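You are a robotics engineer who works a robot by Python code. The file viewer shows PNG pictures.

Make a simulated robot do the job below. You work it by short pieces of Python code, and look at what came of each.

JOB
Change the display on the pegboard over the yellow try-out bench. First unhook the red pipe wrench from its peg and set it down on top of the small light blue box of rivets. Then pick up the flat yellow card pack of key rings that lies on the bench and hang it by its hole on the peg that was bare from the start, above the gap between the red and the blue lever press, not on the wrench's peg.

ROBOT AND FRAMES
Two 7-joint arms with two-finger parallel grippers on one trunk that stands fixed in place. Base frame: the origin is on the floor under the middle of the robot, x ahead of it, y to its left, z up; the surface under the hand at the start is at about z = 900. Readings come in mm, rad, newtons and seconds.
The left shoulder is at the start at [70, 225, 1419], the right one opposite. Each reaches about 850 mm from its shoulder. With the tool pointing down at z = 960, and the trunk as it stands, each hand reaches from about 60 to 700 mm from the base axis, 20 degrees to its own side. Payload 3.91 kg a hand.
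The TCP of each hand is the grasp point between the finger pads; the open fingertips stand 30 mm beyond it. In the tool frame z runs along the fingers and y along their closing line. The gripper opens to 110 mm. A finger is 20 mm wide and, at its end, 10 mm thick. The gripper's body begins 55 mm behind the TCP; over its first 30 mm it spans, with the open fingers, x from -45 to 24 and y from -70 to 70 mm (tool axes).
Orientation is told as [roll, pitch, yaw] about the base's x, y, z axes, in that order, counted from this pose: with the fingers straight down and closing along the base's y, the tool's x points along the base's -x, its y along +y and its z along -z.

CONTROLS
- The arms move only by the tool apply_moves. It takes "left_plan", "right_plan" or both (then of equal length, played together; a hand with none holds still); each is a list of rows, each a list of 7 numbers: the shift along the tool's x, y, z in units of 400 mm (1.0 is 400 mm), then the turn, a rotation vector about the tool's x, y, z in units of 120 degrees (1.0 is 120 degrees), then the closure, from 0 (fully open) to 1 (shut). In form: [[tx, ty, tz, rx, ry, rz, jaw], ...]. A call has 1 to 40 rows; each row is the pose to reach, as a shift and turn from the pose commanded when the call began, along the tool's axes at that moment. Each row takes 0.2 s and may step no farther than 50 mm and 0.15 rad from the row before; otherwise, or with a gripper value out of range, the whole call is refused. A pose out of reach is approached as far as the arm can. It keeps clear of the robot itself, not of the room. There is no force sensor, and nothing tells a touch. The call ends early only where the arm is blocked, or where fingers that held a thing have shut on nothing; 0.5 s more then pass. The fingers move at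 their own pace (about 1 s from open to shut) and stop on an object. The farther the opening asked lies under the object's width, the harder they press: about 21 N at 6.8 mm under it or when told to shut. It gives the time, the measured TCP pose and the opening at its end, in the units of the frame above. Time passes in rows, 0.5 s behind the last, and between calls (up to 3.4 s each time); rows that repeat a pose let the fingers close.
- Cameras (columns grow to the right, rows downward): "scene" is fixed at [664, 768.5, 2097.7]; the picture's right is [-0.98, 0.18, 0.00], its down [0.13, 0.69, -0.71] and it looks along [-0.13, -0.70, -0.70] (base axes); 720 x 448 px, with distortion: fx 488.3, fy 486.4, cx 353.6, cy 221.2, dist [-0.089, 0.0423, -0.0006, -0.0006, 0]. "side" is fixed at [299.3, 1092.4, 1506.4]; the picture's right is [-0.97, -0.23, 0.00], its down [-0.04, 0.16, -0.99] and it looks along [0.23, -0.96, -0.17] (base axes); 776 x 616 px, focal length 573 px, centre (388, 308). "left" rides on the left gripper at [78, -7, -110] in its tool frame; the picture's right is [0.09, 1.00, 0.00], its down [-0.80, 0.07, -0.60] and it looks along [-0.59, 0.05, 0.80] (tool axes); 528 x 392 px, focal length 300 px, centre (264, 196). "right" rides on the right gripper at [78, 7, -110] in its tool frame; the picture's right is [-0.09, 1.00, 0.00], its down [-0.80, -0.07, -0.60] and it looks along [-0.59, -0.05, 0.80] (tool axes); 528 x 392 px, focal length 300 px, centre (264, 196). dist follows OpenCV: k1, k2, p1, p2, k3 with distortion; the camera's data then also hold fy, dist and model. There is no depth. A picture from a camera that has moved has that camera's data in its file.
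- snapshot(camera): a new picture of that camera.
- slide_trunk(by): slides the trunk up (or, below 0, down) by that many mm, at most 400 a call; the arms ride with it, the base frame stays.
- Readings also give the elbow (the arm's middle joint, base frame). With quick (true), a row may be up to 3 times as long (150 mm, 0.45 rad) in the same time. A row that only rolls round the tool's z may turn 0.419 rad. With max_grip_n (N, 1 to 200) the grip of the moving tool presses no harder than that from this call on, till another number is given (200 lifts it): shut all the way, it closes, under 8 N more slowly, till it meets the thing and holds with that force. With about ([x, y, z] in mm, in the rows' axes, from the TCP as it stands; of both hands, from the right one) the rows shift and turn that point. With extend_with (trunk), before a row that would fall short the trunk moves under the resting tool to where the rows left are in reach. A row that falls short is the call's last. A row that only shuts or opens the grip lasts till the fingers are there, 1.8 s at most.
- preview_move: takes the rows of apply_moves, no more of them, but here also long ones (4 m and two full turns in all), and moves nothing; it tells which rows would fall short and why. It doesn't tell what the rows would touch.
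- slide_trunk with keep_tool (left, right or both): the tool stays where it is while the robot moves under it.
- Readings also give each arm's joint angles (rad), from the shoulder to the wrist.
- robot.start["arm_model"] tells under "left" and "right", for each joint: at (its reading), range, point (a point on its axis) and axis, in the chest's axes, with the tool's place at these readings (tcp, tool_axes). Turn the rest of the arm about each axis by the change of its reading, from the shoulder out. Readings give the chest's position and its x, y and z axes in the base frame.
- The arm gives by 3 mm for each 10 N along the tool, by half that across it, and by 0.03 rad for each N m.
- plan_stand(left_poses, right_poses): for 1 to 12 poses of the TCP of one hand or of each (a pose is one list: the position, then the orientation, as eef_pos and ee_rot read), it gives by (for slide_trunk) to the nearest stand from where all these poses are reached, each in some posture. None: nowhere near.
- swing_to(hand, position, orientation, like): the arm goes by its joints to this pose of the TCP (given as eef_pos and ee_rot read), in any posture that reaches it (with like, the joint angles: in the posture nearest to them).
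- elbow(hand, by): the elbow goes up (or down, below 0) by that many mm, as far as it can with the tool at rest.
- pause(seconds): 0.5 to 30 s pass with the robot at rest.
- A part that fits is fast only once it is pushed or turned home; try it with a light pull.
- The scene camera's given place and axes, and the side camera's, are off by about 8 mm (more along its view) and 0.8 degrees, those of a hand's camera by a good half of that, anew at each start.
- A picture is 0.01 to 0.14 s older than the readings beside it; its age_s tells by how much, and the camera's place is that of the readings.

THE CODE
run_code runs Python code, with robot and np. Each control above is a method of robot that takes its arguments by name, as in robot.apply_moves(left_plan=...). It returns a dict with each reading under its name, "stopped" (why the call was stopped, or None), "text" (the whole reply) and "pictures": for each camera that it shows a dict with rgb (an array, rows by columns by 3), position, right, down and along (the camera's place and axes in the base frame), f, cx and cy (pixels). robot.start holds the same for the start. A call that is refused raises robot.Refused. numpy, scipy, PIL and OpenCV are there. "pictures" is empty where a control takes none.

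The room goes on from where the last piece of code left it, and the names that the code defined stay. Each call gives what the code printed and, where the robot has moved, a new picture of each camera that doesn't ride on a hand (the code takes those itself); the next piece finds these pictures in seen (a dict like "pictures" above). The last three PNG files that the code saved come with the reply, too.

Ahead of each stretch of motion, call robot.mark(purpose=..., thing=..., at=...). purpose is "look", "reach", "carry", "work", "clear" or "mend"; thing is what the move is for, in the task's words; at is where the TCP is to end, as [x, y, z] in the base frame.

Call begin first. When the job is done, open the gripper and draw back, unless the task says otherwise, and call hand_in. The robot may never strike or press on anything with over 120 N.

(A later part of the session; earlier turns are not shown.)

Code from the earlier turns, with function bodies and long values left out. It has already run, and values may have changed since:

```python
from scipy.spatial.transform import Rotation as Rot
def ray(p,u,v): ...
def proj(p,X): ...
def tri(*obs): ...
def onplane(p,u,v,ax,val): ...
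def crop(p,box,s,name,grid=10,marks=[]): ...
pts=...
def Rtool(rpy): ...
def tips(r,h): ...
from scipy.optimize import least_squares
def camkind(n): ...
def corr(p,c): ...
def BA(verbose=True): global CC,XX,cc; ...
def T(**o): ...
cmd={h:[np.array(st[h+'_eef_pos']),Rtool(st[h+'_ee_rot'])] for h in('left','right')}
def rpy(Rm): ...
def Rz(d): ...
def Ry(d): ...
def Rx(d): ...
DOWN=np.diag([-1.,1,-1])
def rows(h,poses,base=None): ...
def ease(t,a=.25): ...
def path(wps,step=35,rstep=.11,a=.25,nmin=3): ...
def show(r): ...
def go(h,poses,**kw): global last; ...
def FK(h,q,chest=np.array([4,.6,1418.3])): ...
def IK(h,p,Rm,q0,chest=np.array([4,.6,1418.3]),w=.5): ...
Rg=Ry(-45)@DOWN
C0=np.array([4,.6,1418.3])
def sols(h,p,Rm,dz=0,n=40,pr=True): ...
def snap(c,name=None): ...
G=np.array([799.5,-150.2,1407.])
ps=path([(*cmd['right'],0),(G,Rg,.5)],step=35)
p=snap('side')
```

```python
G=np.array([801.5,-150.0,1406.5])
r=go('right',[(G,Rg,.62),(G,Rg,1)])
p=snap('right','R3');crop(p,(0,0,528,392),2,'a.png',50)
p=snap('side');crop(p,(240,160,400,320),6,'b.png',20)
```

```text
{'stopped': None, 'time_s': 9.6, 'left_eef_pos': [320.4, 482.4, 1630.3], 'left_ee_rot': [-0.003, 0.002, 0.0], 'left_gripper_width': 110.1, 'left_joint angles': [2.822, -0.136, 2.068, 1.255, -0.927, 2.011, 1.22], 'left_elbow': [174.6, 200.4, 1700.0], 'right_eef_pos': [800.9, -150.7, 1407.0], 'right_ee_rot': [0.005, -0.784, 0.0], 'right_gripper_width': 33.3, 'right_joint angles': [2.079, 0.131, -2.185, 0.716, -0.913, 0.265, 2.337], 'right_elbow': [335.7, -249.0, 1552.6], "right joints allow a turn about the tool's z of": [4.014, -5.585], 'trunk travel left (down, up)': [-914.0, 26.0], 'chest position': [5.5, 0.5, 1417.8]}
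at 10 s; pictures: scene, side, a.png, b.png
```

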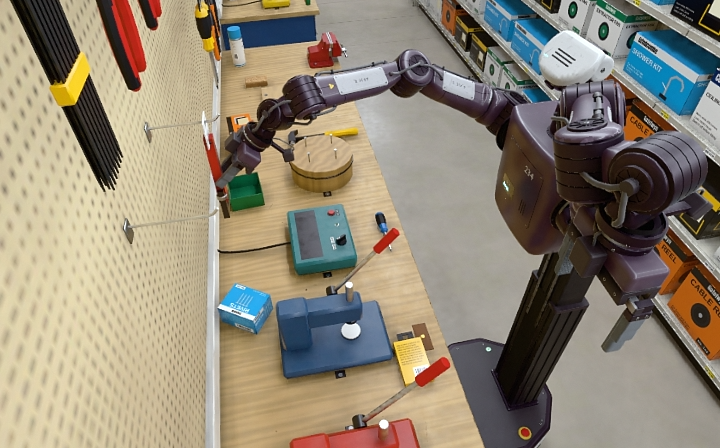

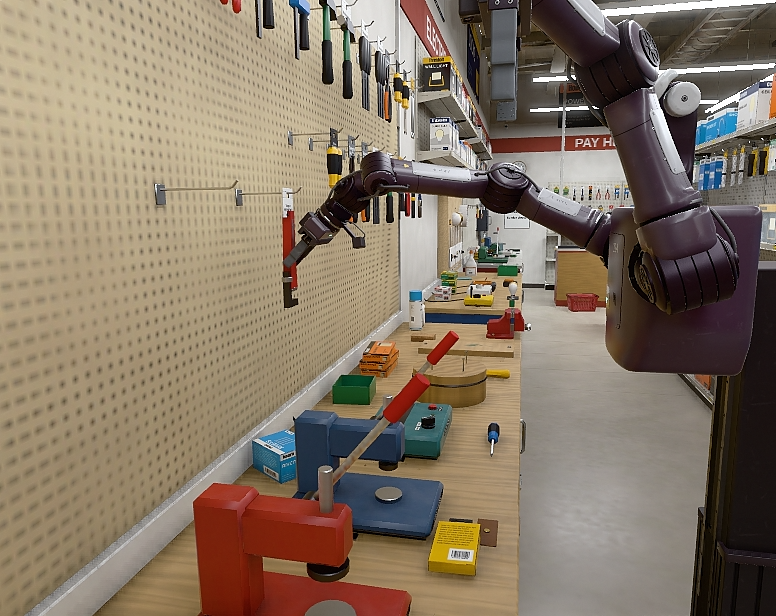

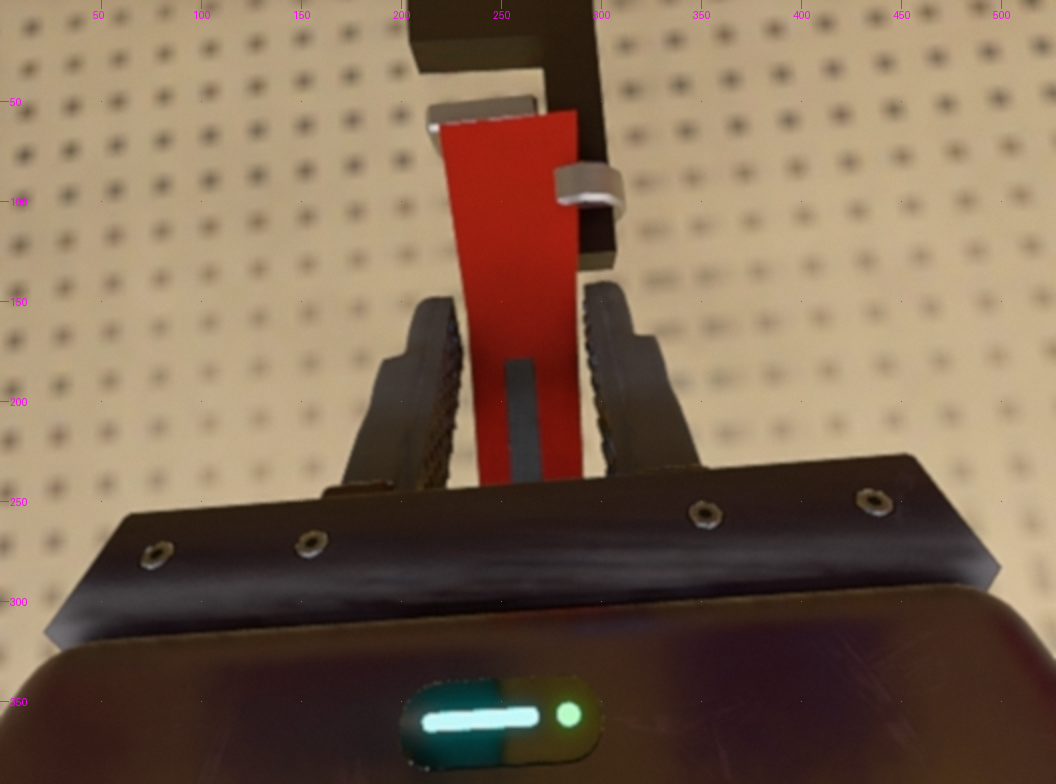

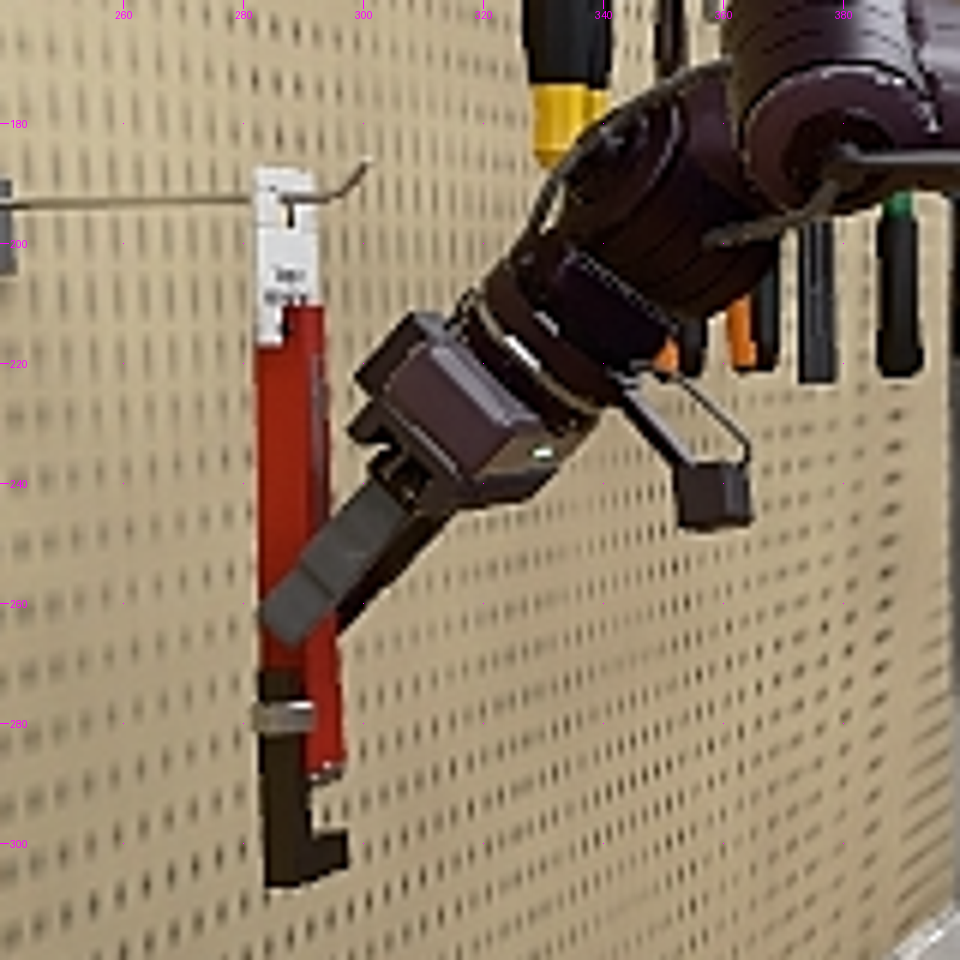

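```python
offs=[(-1,2.5),(-4,4.5),(-10,4.6),(-16,5),(-21,7),(-26,11),(-32,16),(-39,22),(-48,27),(-58,29),(-65,29)]
ps=[(G+[dx,0,dz],Rg,1) for dx,dz in offs]
robot.mark(purpose='carry',thing='red pipe wrench',at=ps[-1][0].tolist())
print(robot.preview_move(right_plan=rows('right',ps))['text'])
r=go('right',ps)
p=snap('right','R4');crop(p,(0,0,528,392),2,'a.png',50)
p=snap('side');crop(p,(260,150,420,310),6,'b.png',20)
```

```text
every row is in reach
{'stopped': None, 'time_s': 12.2, 'left_eef_pos': [320.8, 482.1, 1630.9], 'left_ee_rot': [-0.003, 0.002, 0.0], 'left_gripper_width': 110.1, 'left_joint angles': [2.822, -0.136, 2.068, 1.257, -0.925, 2.011, 1.22], 'left_elbow': [174.6, 200.4, 1700.0], 'right_eef_pos': [735.5, -150.6, 1436.3], 'right_ee_rot': [0.001, -0.788, 0.001], 'right_gripper_width': 33.3, 'right_joint angles': [2.241, 0.337, -2.075, 1.136, -1.026, 0.113, 2.431], 'right_elbow': [301.1, -308.1, 1588.6], "right joints allow a turn about the tool's z of": [0.873, -5.76], 'trunk travel left (down, up)': [-914.0, 26.0], 'chest position': [6.6, -0.3, 1418.7]}
at 12 s; pictures: scene, side, a.png, b.png
```

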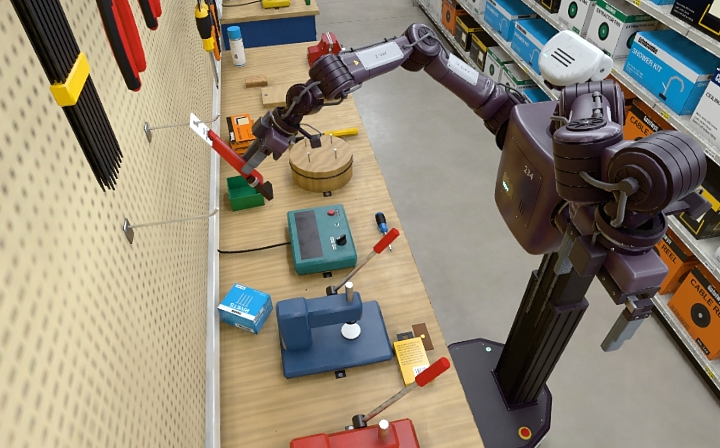

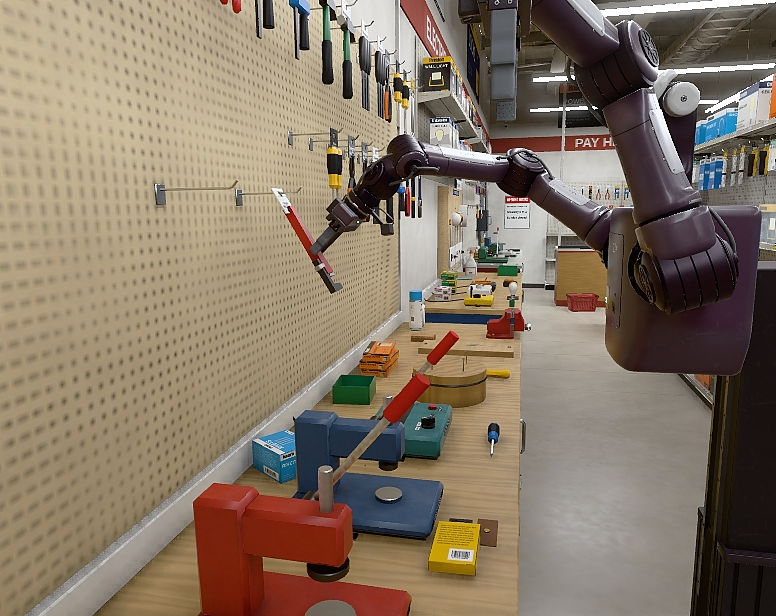

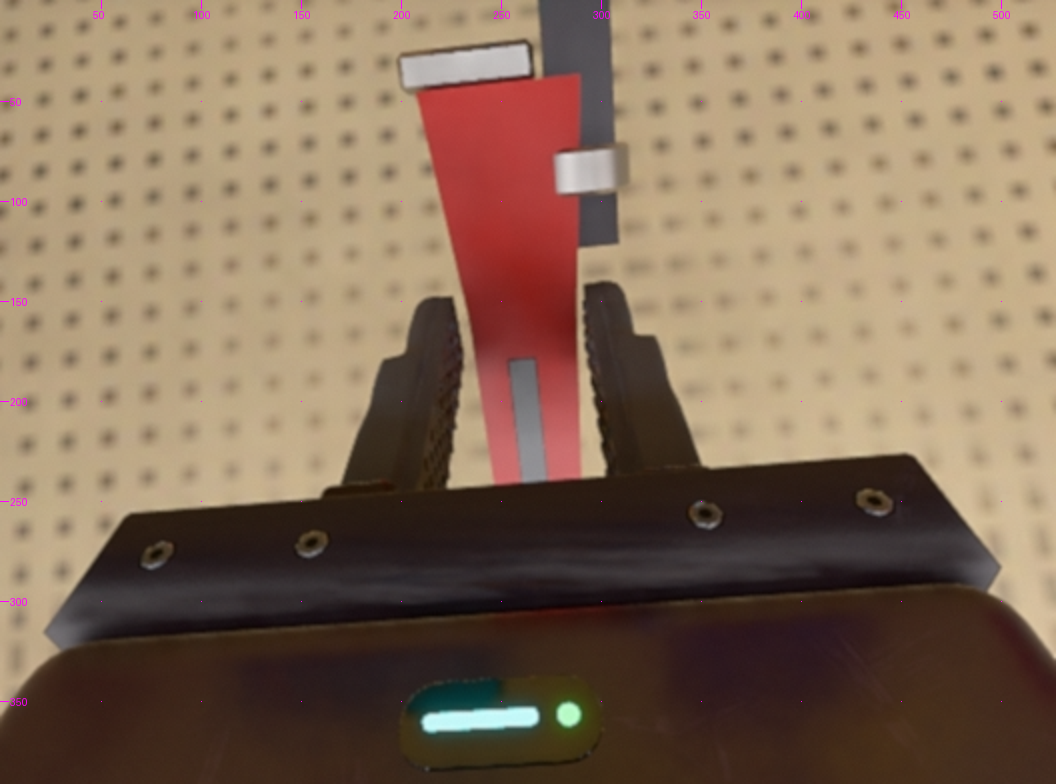

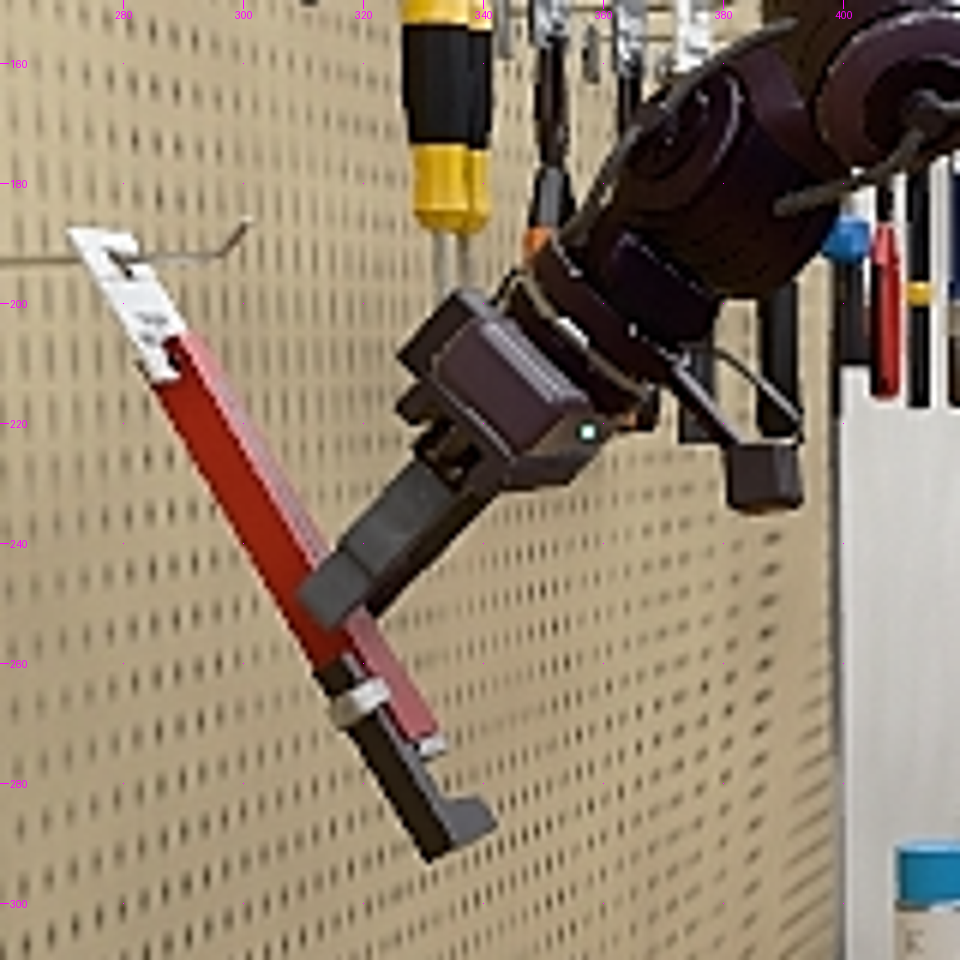

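```python
crop(cc['R3'],(190,0,330,200),5,'a.png',10)
crop(cc['R4'],(190,0,330,200),5,'b.png',10)
def avg(c,n=6,name=None):
    ps=[snap(c,name) for i in range(n)]
    p=dict(ps[-1]);p['rgb']=np.mean([q['rgb'] for q in ps],0).round().astype(np.uint8);return p
d4=avg('side');crop(d4,(262,178,312,222),20,'c.png',5)
```

```text
at 12 s; pictures: a.png, b.png, c.png
```

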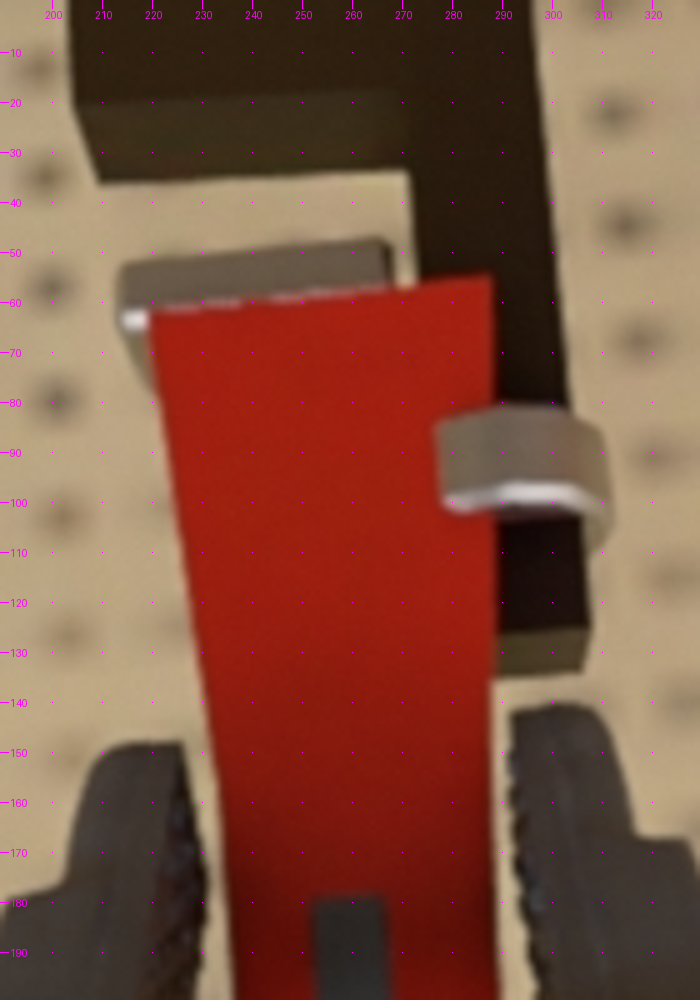

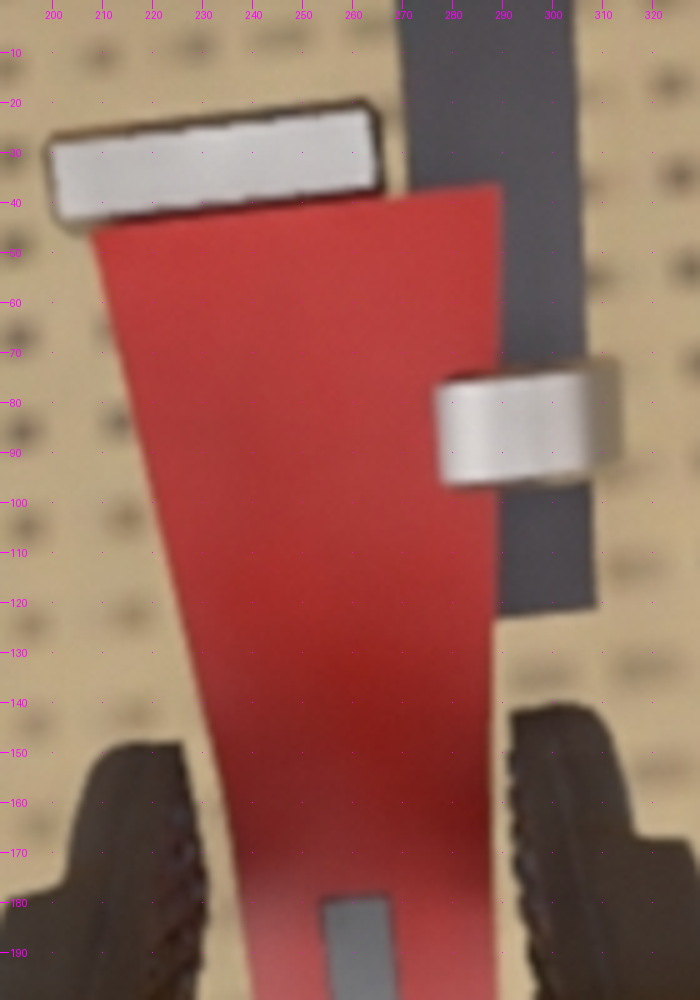

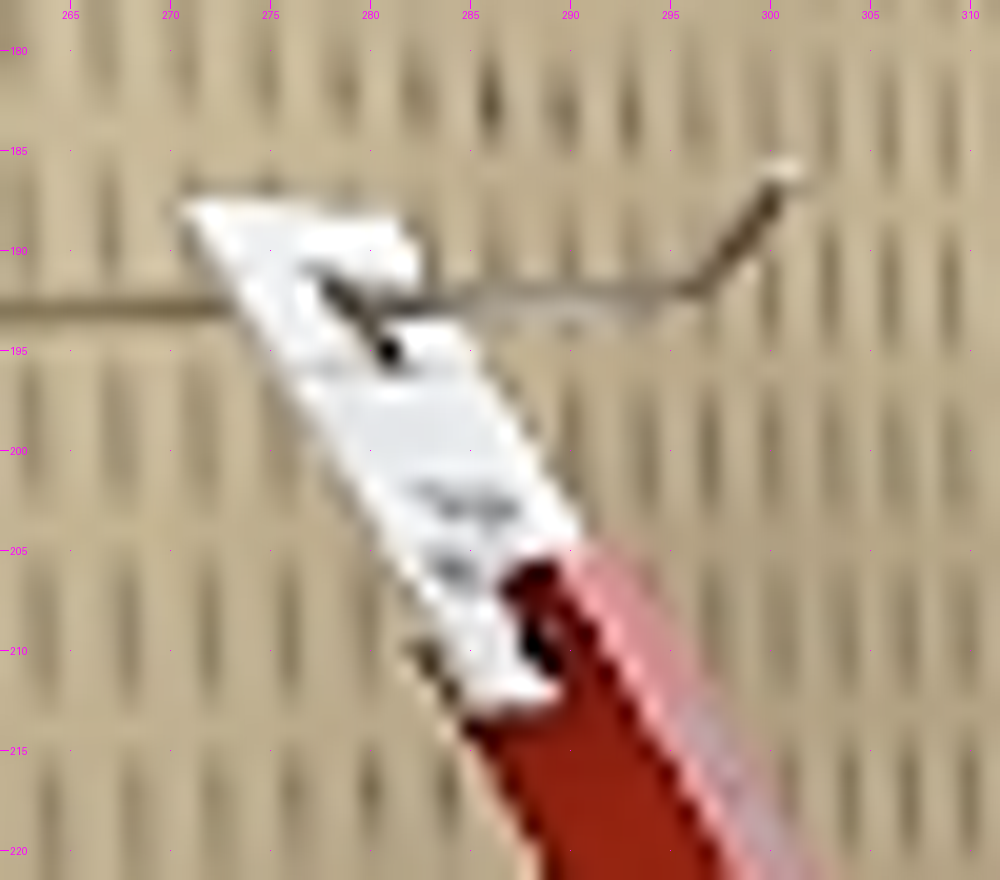

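```python
# wrench features before (R2,R3,R1,D) and now (R4,d4)
f2={'b-':(219.5,61.5),'b+':(288,54.3),'lab':(259.3,179),'sh':(307.7,125.3)}
f4={'b-':(207.8,45.8),'b+':(289.6,36),'lab':(260.6,178.8),'sh':(308.8,121)}
xs={'b-':811.5,'b+':811.5,'lab':811,'sh':814}
B={k:onplane(cc['R3'],*uv,0,xs[k]) for k,uv in f2.items()};print(B)
fd={'tab+t':(270.6,187.7),'tab+b':(285.2,213),'tab-t':(281.3,188.3)}
def mv(x,X): return Rot.from_rotvec(x[:3]).as_matrix()@(X-G)+G+x[3:]
def res(x): return np.concatenate([proj(cc['R4'],mv(x,B[k]))-f4[k] for k in f4]+[3*(proj(d4,mv(x,XX[k]))-fd[k]) for k in fd])
s=least_squares(res,[0,.5,0,-65,0,29]);print(np.degrees(s.x[:3]),s.x[3:],s.fun.round(1))
Rm=Rot.from_rotvec(s.x[:3]).as_matrix()[np.ix_([0,2],[0,2])];t=s.x[[3,5]]-np.array([735.5-800.9,1436.3-1407])
print('pivot rel TCP',np.linalg.solve(np.eye(2)-Rm,t))
```

```text
{'b-': array([ 811.5, -166.9, 1330.3]), 'b+': array([ 811.5, -129.4, 1330.2]), 'lab': array([ 811. , -149.9, 1397.7]), 'sh': array([ 814. , -122.4, 1370.4])}
[-1.03713187 31.02892155 -1.76772295] [-48.48446031  -2.07317997  31.09831384] [ 0.8 -0.8 -0.1 -0.3  0.   0.  -1.   0.9 -0.3 -0.   0.8  0.6 -0.7 -1. ]
pivot rel TCP [ 11.70765389 -29.54632579]
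at 12 s; pictures: none, as the robot has not moved
```

```python
H=mv(s.x,np.array([819.3,-149.4,1550.]));print('hole contact',H)
PV=np.array([10,0,30.])
pv0=cmd['right'][0]+Rg@PV
pvEnd=G+Rg@PV+[H[0]-819.3,0,-.3]
Hc=np.array([H[0],-150,1550.])
a0=np.arctan2(*(pv0-Hc)[[0,2]]*[1,-1]);a1=np.arctan2(*(pvEnd-Hc)[[0,2]]*[1,-1]);L0=np.linalg.norm(pv0-Hc);L1=np.linalg.norm(pvEnd-Hc)
print(np.degrees([a0,a1]),L0,L1)
def Rt(phi): return Ry(phi-90)@DOWN
ps=[]
for t in ease(np.arange(1,10)/9,.3):
    a=a0+(a1-a0)*t;Lr=L0+(L1-L0)*t;Rm=Rt(45-12*t)
    ps.append((Hc+Lr*np.array([np.sin(a),0,-np.cos(a)])-Rm@PV,Rm,1))
R2=Rt(25);pv2=np.array([H[0]-.5,-150.6,1432.]);G2=pv2-R2@PV
ps2=path([(ps[-1][0],ps[-1][1],.55),(G2,R2,.55)],step=20)
print(G2,robot.preview_move(right_plan=rows('right',ps+ps2))['text'])
for p,_,_ in ps+ps2: print(p.round(1))
```

```text
hole contact [ 842.268291   -150.77909107 1551.3600021 ]
[-32.68871245  -1.2177094 ] 169.6546505848249 172.12314307659273
[ 818.80524001 -150.6        1453.74162572] every row is in reach
[ 738.6 -150.  1433.9]
[ 745.1 -150.  1429.3]
[ 756.1 -150.  1422.4]
[ 768.9 -150.  1416. ]
[ 782.1 -150.  1410.7]
[ 795.8 -150.  1406.6]
[ 808.4 -150.  1404. ]
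[ 816.3 -150.  1402.9]
[ 818.9 -150.  1402.6]
[ 818.9 -150.1 1411.2]
[ 818.9 -150.3 1428.2]
[ 818.8 -150.5 1445.2]
[ 818.8 -150.6 1453.7]
at 12 s; pictures: scene, side
```

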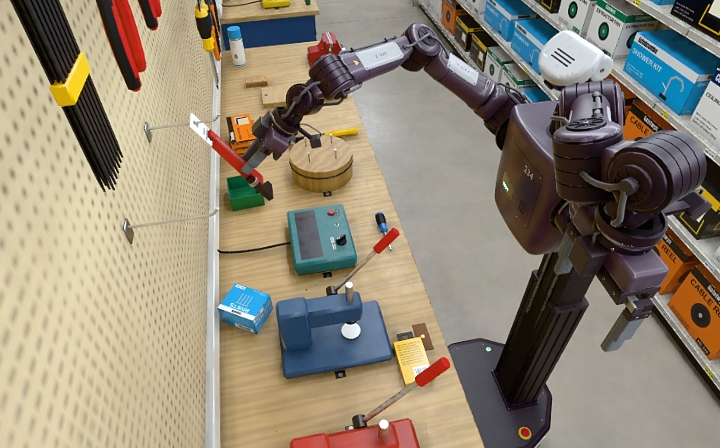

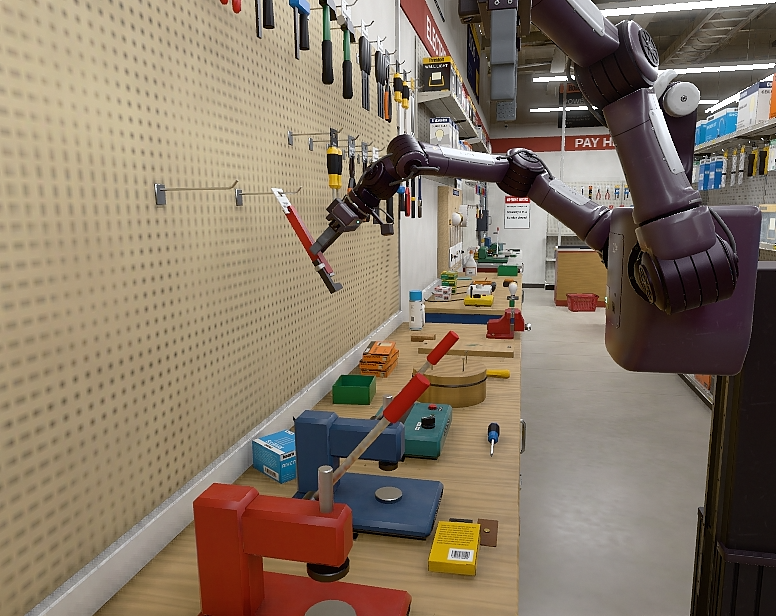

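```python
ps=[]
for t in ease(np.arange(1,10)/9,.3):
    a=a0+(np.radians(-1.8)-a0)*t;Lr=L0+(171.5-L0)*t;Rm=Rt(45-12*t)
    ps.append((Hc+Lr*np.array([np.sin(a),0,-np.cos(a)])-Rm@PV,Rm,1))
robot.mark(purpose='mend',thing='red pipe wrench',at=ps[-1][0].tolist())
r=go('right',ps)
p=snap('right','R5');crop(p,(0,0,528,392),2,'a.png',50)
p=avg('side');crop(p,(240,160,400,320),6,'b.png',20)
```

```text
{'stopped': None, 'time_s': 14.2, 'left_eef_pos': [320.7, 482.4, 1630.8], 'left_ee_rot': [-0.003, 0.002, 0.0], 'left_gripper_width': 110.1, 'left_joint angles': [2.822, -0.136, 2.068, 1.255, -0.927, 2.009, 1.22], 'left_elbow': [174.6, 200.4, 1700.0], 'right_eef_pos': [817.0, -151.8, 1404.6], 'right_ee_rot': [0.001, -1.0, 0.004], 'right_gripper_width': 33.3, 'right_joint angles': [2.049, 0.267, -2.096, 0.93, -0.747, -0.058, 2.347], 'right_elbow': [336.3, -286.9, 1544.5], "right joints allow a turn about the tool's z of": [3.665, -5.585], 'trunk travel left (down, up)': [-914.0, 26.0], 'chest position': [6.1, -0.0, 1418.7]}
at 14 s; pictures: scene, side, a.png, b.png
```

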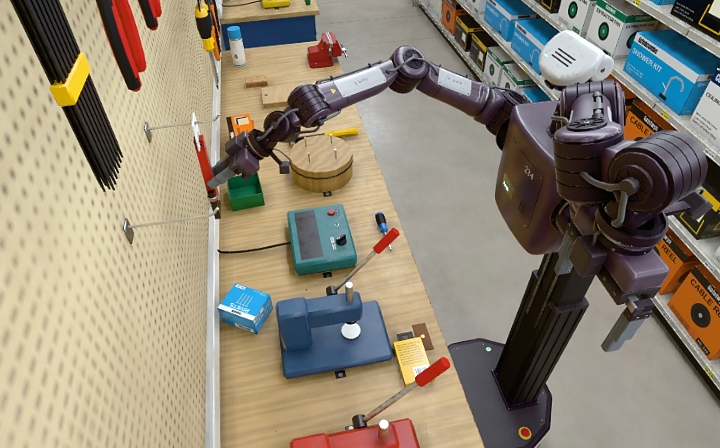

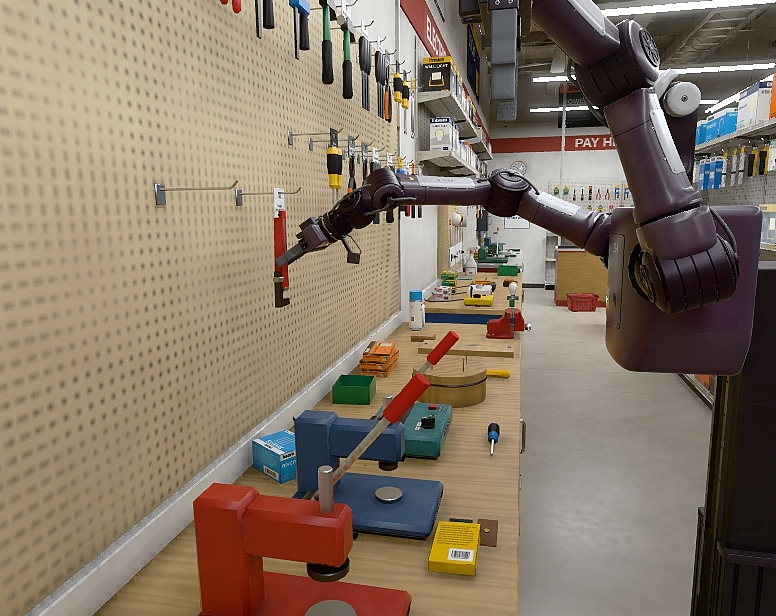

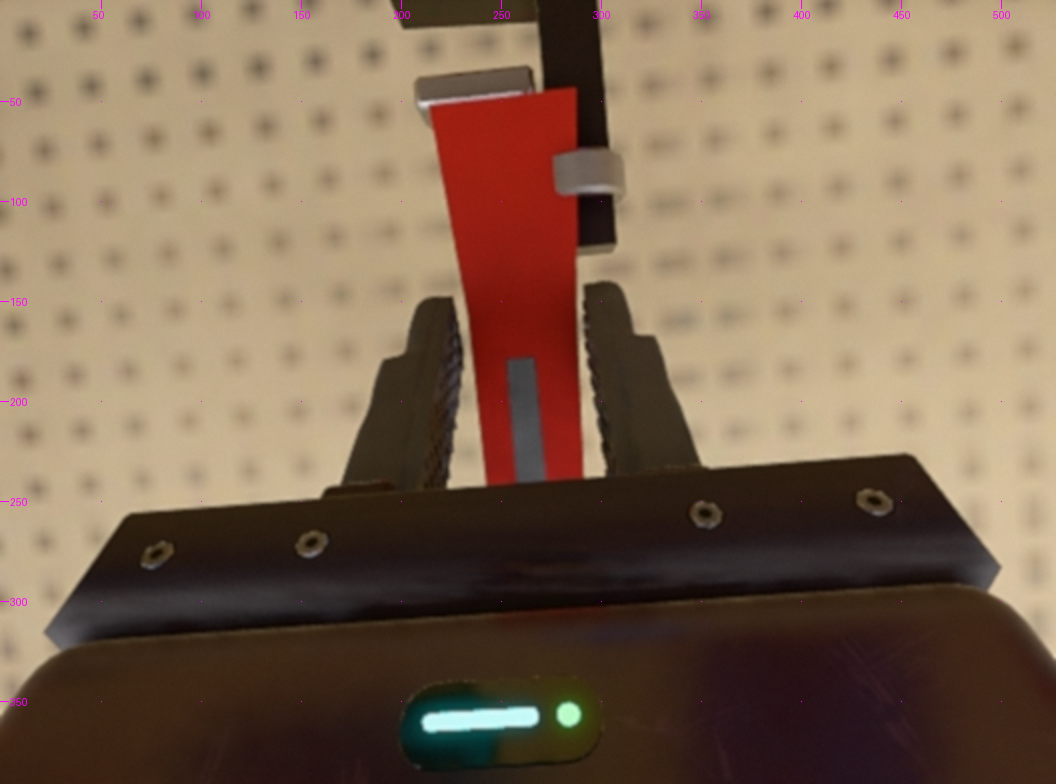

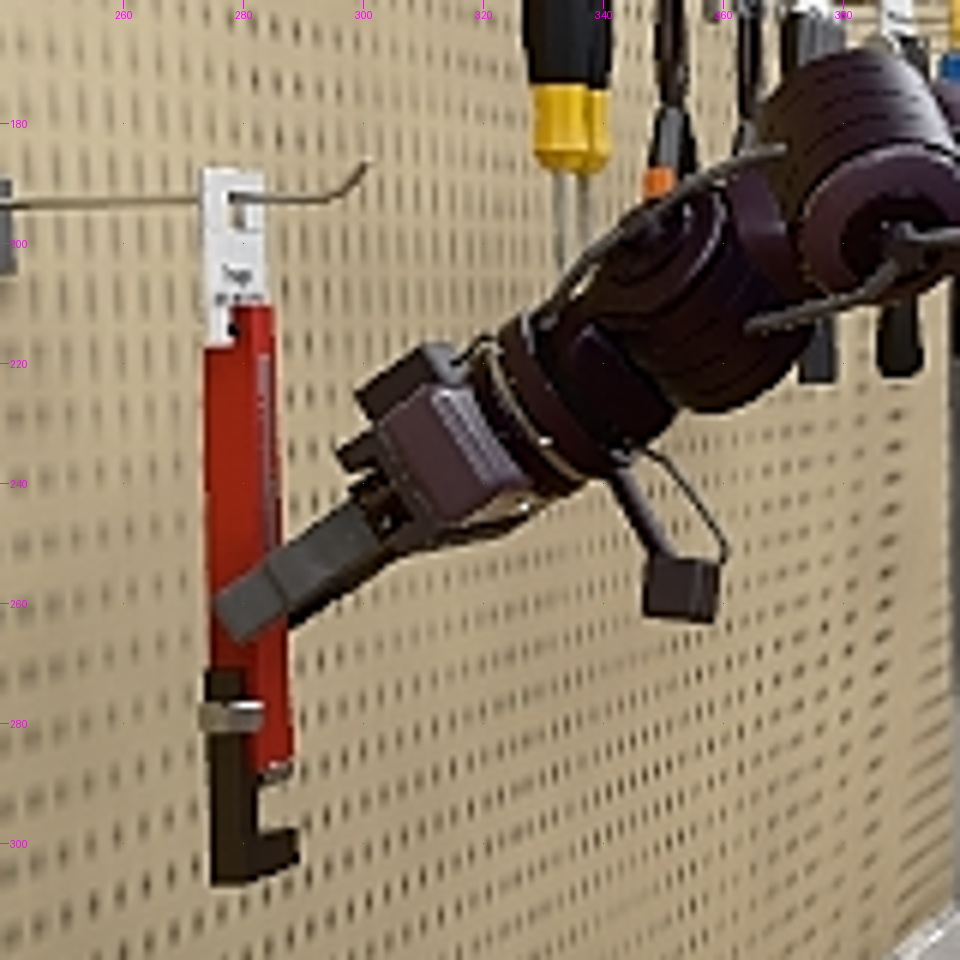

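```python
print(onplane(p,273.3,187.8,1,-122.2))
R2=Rt(25);pv2=np.array([841.,-150.4,1434.]);G2=pv2-R2@PV
robot.mark(purpose='mend',thing='red pipe wrench',at=G2.tolist())
c=cmd['right']
ps=[(c[0],c[1],.55)]+path([(c[0],c[1],.55),(G2,R2,.55)],step=18)
r=go('right',ps)
p=snap('right','R6');crop(p,(0,0,528,392),2,'a.png',50)
p=avg('side');crop(p,(240,160,400,320),6,'b.png',20)
```

```text
[ 839.7 -122.2 1557.2]
{'stopped': None, 'time_s': 16.2, 'left_eef_pos': [320.9, 482.6, 1630.7], 'left_ee_rot': [-0.003, 0.002, 0.0], 'left_gripper_width': 110.1, 'left_joint angles': [2.822, -0.136, 2.072, 1.257, -0.929, 2.009, 1.218], 'left_elbow': [174.6, 200.4, 1700.0], 'right_eef_pos': [816.6, -151.5, 1453.9], 'right_ee_rot': [0.004, -1.128, -0.007], 'right_gripper_width': 49.2, 'right_joint angles': [2.115, 0.298, -2.101, 0.997, -0.696, -0.143, 2.367], 'right_elbow': [325.4, -295.5, 1563.4], "right joints allow a turn about the tool's z of": [3.665, -5.585], 'trunk travel left (down, up)': [-914.0, 26.0], 'chest position': [5.7, 0.7, 1418.5]}
at 16 s; pictures: scene, side, a.png, b.png
```

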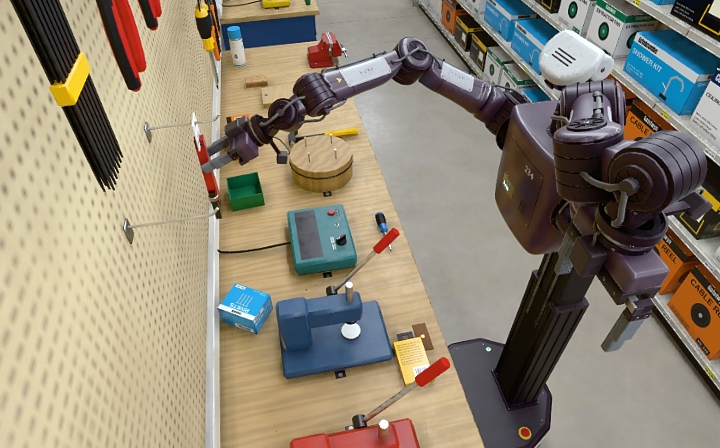

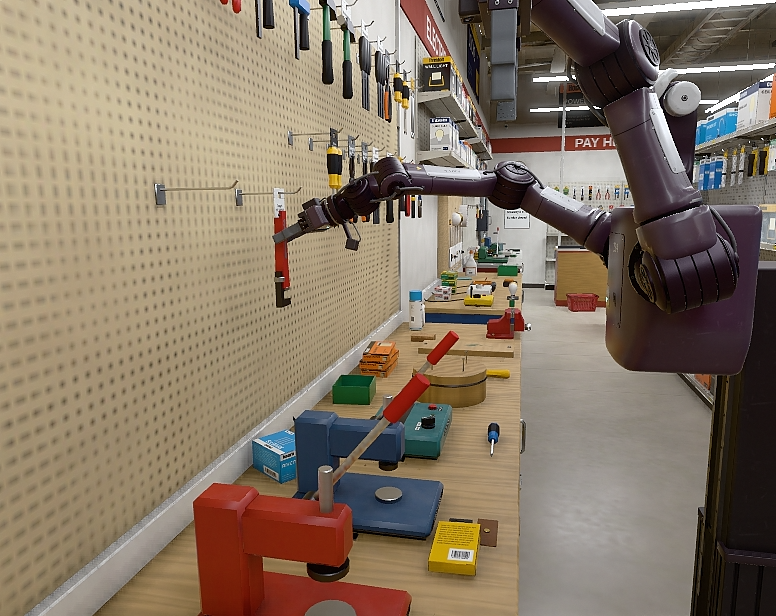

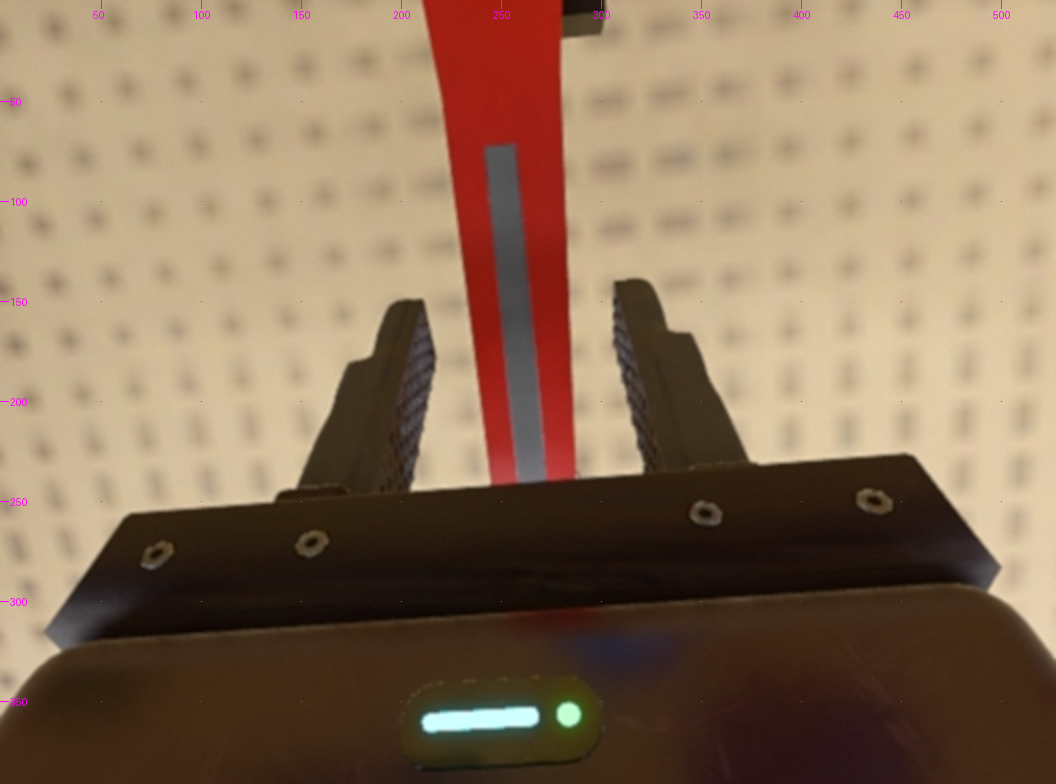

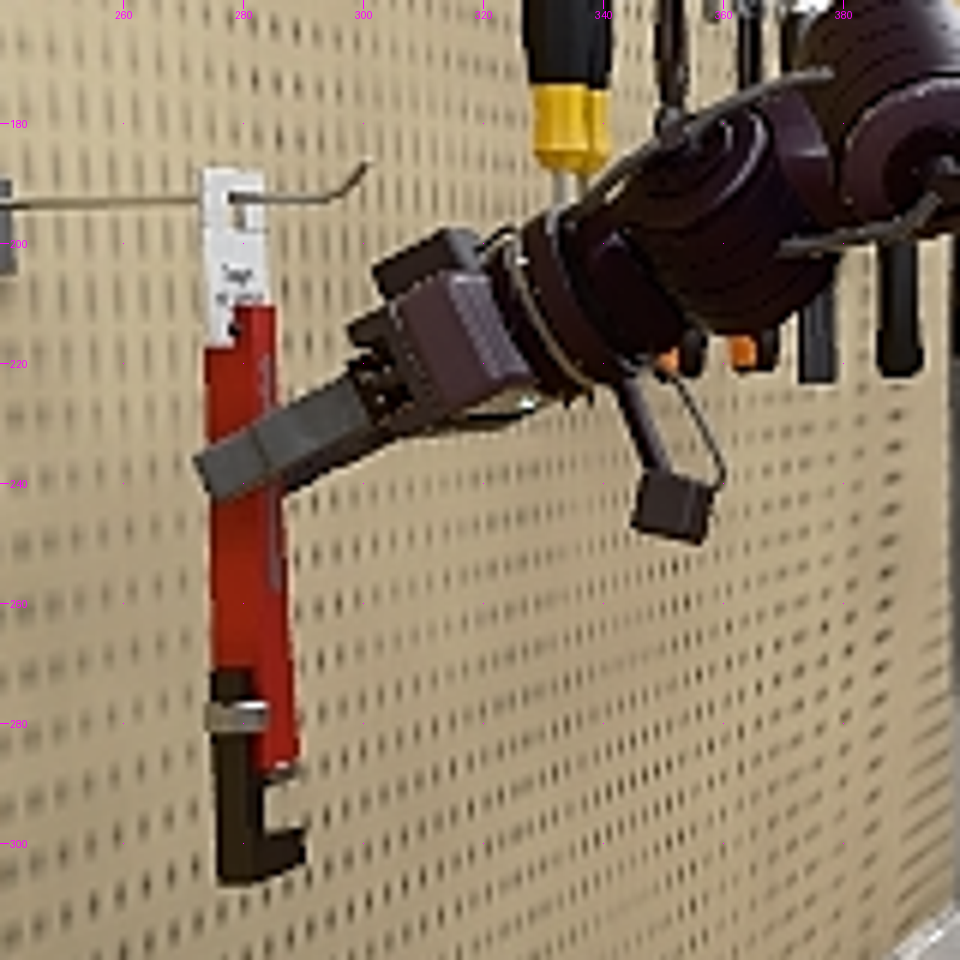

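```python
G2=G2+[1.5,0,0]
r=go('right',[(G2,R2,.66),(G2,R2,1)])
snap('right','R7');g7=r
offs=[(0,2.5),(-2,4.5),(-8,4.6),(-16,4.6),(-24,4.6),(-29,4.6)]
ps=[(G2+[dx,0,dz],R2,1) for dx,dz in offs]
robot.mark(purpose='carry',thing='red pipe wrench',at=ps[-1][0].tolist())
r=go('right',ps)
p=snap('right','R8');crop(p,(0,0,528,392),2,'a.png',50)
p=avg('side');crop(p,(240,160,400,320),6,'b.png',20)
```

```text
{'stopped': None, 'time_s': 17.9, 'left_eef_pos': [320.9, 481.9, 1631.0], 'left_ee_rot': [-0.001, 0.002, 0.0], 'left_gripper_width': 110.1, 'left_joint angles': [2.822, -0.136, 2.07, 1.258, -0.929, 2.009, 1.218], 'left_elbow': [174.6, 200.4, 1700.0], 'right_eef_pos': [820.5, -152.5, 1455.5], 'right_ee_rot': [0.005, -1.133, -0.007], 'right_gripper_width': 28.0, 'right_joint angles': [2.108, 0.293, -2.1, 0.983, -0.691, -0.143, 2.361], 'right_elbow': [329.6, -294.9, 1562.8], "right joints allow a turn about the tool's z of": [3.665, -5.585], 'trunk travel left (down, up)': [-914.0, 26.0], 'chest position': [6.0, 0.2, 1418.4]}
{'stopped': None, 'time_s': 19.5, 'left_eef_pos': [320.9, 481.1, 1630.3], 'left_ee_rot': [-0.003, 0.002, 0.0], 'left_gripper_width': 110.1, 'left_joint angles': [2.824, -0.136, 2.07, 1.258, -0.929, 2.007, 1.218], 'left_elbow': [174.6, 200.4, 1700.0], 'right_eef_pos': [790.8, -149.6, 1460.6], 'right_ee_rot': [-0.003, -1.129, -0.002], 'right_gripper_width': 28.0, 'right_joint angles': [2.185, 0.367, -2.105, 1.161, -0.735, -0.192, 2.421], 'right_elbow': [308.8, -317.0, 1574.8], "right joints allow a turn about the tool's z of": [3.665, -5.76], 'trunk travel left (down, up)': [-914.0, 26.0], 'chest position': [6.6, 0.8, 1418.8]}
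at 19 s; pictures: scene, side, a.png, b.png
```

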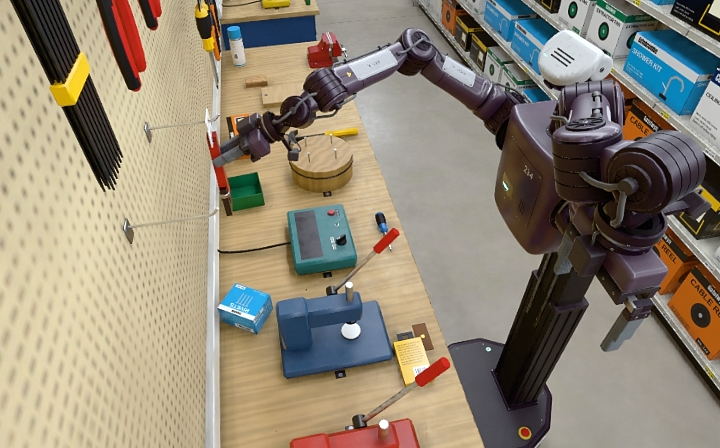

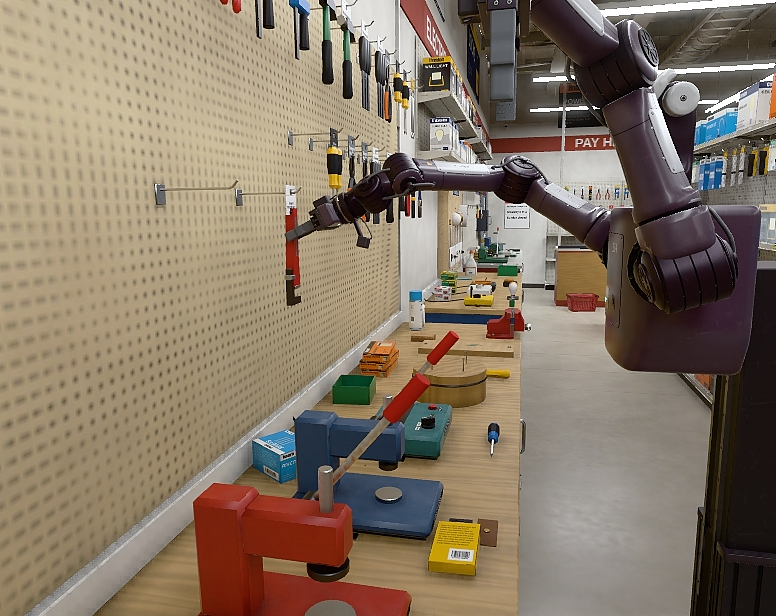

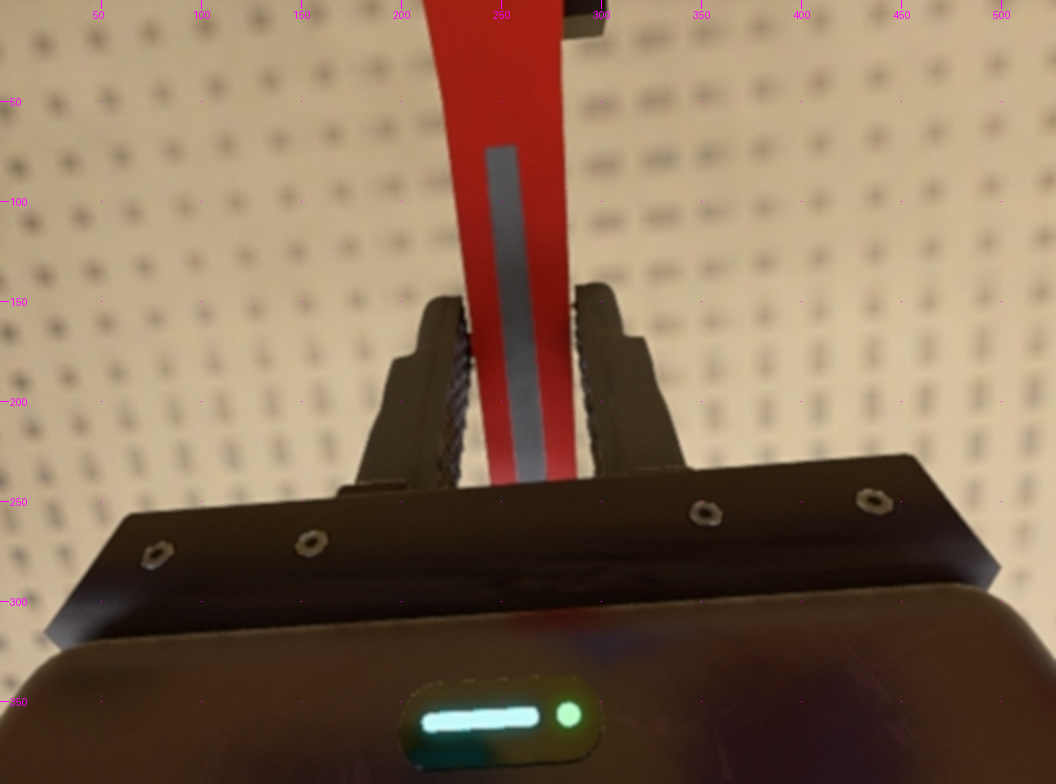

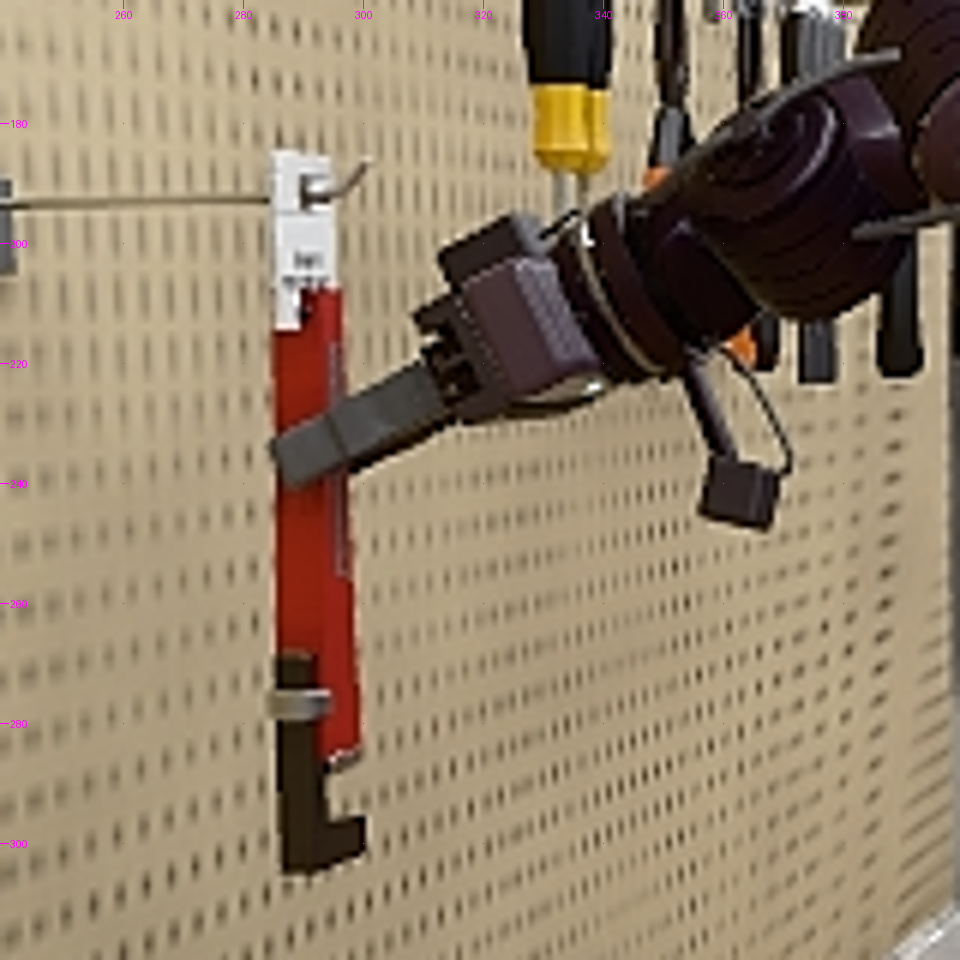

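```python
c=cmd['right'][0].copy()
offs=[(-5,-1),(-10.5,-.5),(-15.5,2.5),(-20.5,7),(-26,11.5),(-33,15),(-42,16),(-50,16)]
ps=[(c+[dx,0,dz],R2,1) for dx,dz in offs]
robot.mark(purpose='carry',thing='red pipe wrench',at=ps[-1][0].tolist())
r=go('right',ps)
p=avg('side');crop(p,(240,160,400,320),6,'b.png',20)
def RW(phi,roll,psi): return Rz(psi)@Rt(phi)@Rz(roll)
for dz in(0,-80,-150):
  for psi in(20,30):
    for phi in (40,45):
        u=np.array([np.cos(np.radians(psi)),np.sin(np.radians(psi)),0]);pv=np.array([826,-109,982])-38*u;Rm=RW(phi,-180,psi)
        q,e=IK('right',pv-Rm@PV,Rm,np.array([1.4,.2,-1.8,.6,-.6,0,-1.1]),C0+[1,0,dz]);print(dz,psi,phi,q.round(2),round(e,1))
```

```text
{'stopped': None, 'time_s': 21.6, 'left_eef_pos': [320.8, 480.8, 1630.4], 'left_ee_rot': [-0.003, 0.002, 0.0], 'left_gripper_width': 110.1, 'left_joint angles': [2.822, -0.136, 2.07, 1.257, -0.929, 2.009, 1.218], 'left_elbow': [174.6, 200.4, 1700.0], 'right_eef_pos': [741.1, -152.5, 1476.6], 'right_ee_rot': [-0.003, -1.129, -0.002], 'right_gripper_width': 28.0, 'right_joint angles': [2.295, 0.469, -2.084, 1.395, -0.824, -0.248, 2.499], 'right_elbow': [285.5, -345.3, 1594.5], "right joints allow a turn about the tool's z of": [3.84, -5.76], 'trunk travel left (down, up)': [-914.0, 26.0], 'chest position': [6.1, 0.5, 1418.6]}
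0 20 40 [ 1.23  0.28 -1.96  0.7  -0.15 -0.05 -1.35] 0.0
0 20 45 [ 1.26  0.24 -1.96  0.64 -0.27  0.01 -1.34] 0.0
0 30 40 [ 1.21  0.26 -1.96  0.55 -0.12  0.21 -1.48] 0.0
0 30 45 [ 1.24  0.21 -1.99  0.48 -0.23  0.25 -1.47] 0.0
-80 20 40 [ 1.4   0.42 -1.93  0.98 -0.29 -0.13 -1.33] 0.0
-80 20 45 [ 1.43  0.38 -1.92  0.91 -0.41 -0.08 -1.31] 0.0
-80 30 40 [ 1.39  0.43 -1.93  0.88 -0.25  0.1  -1.47] 0.0
-80 30 45 [ 1.42  0.38 -1.94  0.82 -0.37  0.14 -1.46] 0.0
-150 20 40 [ 1.52  0.49 -1.87  1.11 -0.42 -0.15 -1.3 ] 0.0
-150 20 45 [ 1.55  0.44 -1.87  1.04 -0.55 -0.09 -1.28] 0.0
-150 30 40 [ 1.52  0.51 -1.88  1.03 -0.38  0.07 -1.45] 0.0
-150 30 45 [ 1.55  0.45 -1.89  0.96 -0.5   0.11 -1.44] 0.0
at 22 s; pictures: scene, side, b.png
```

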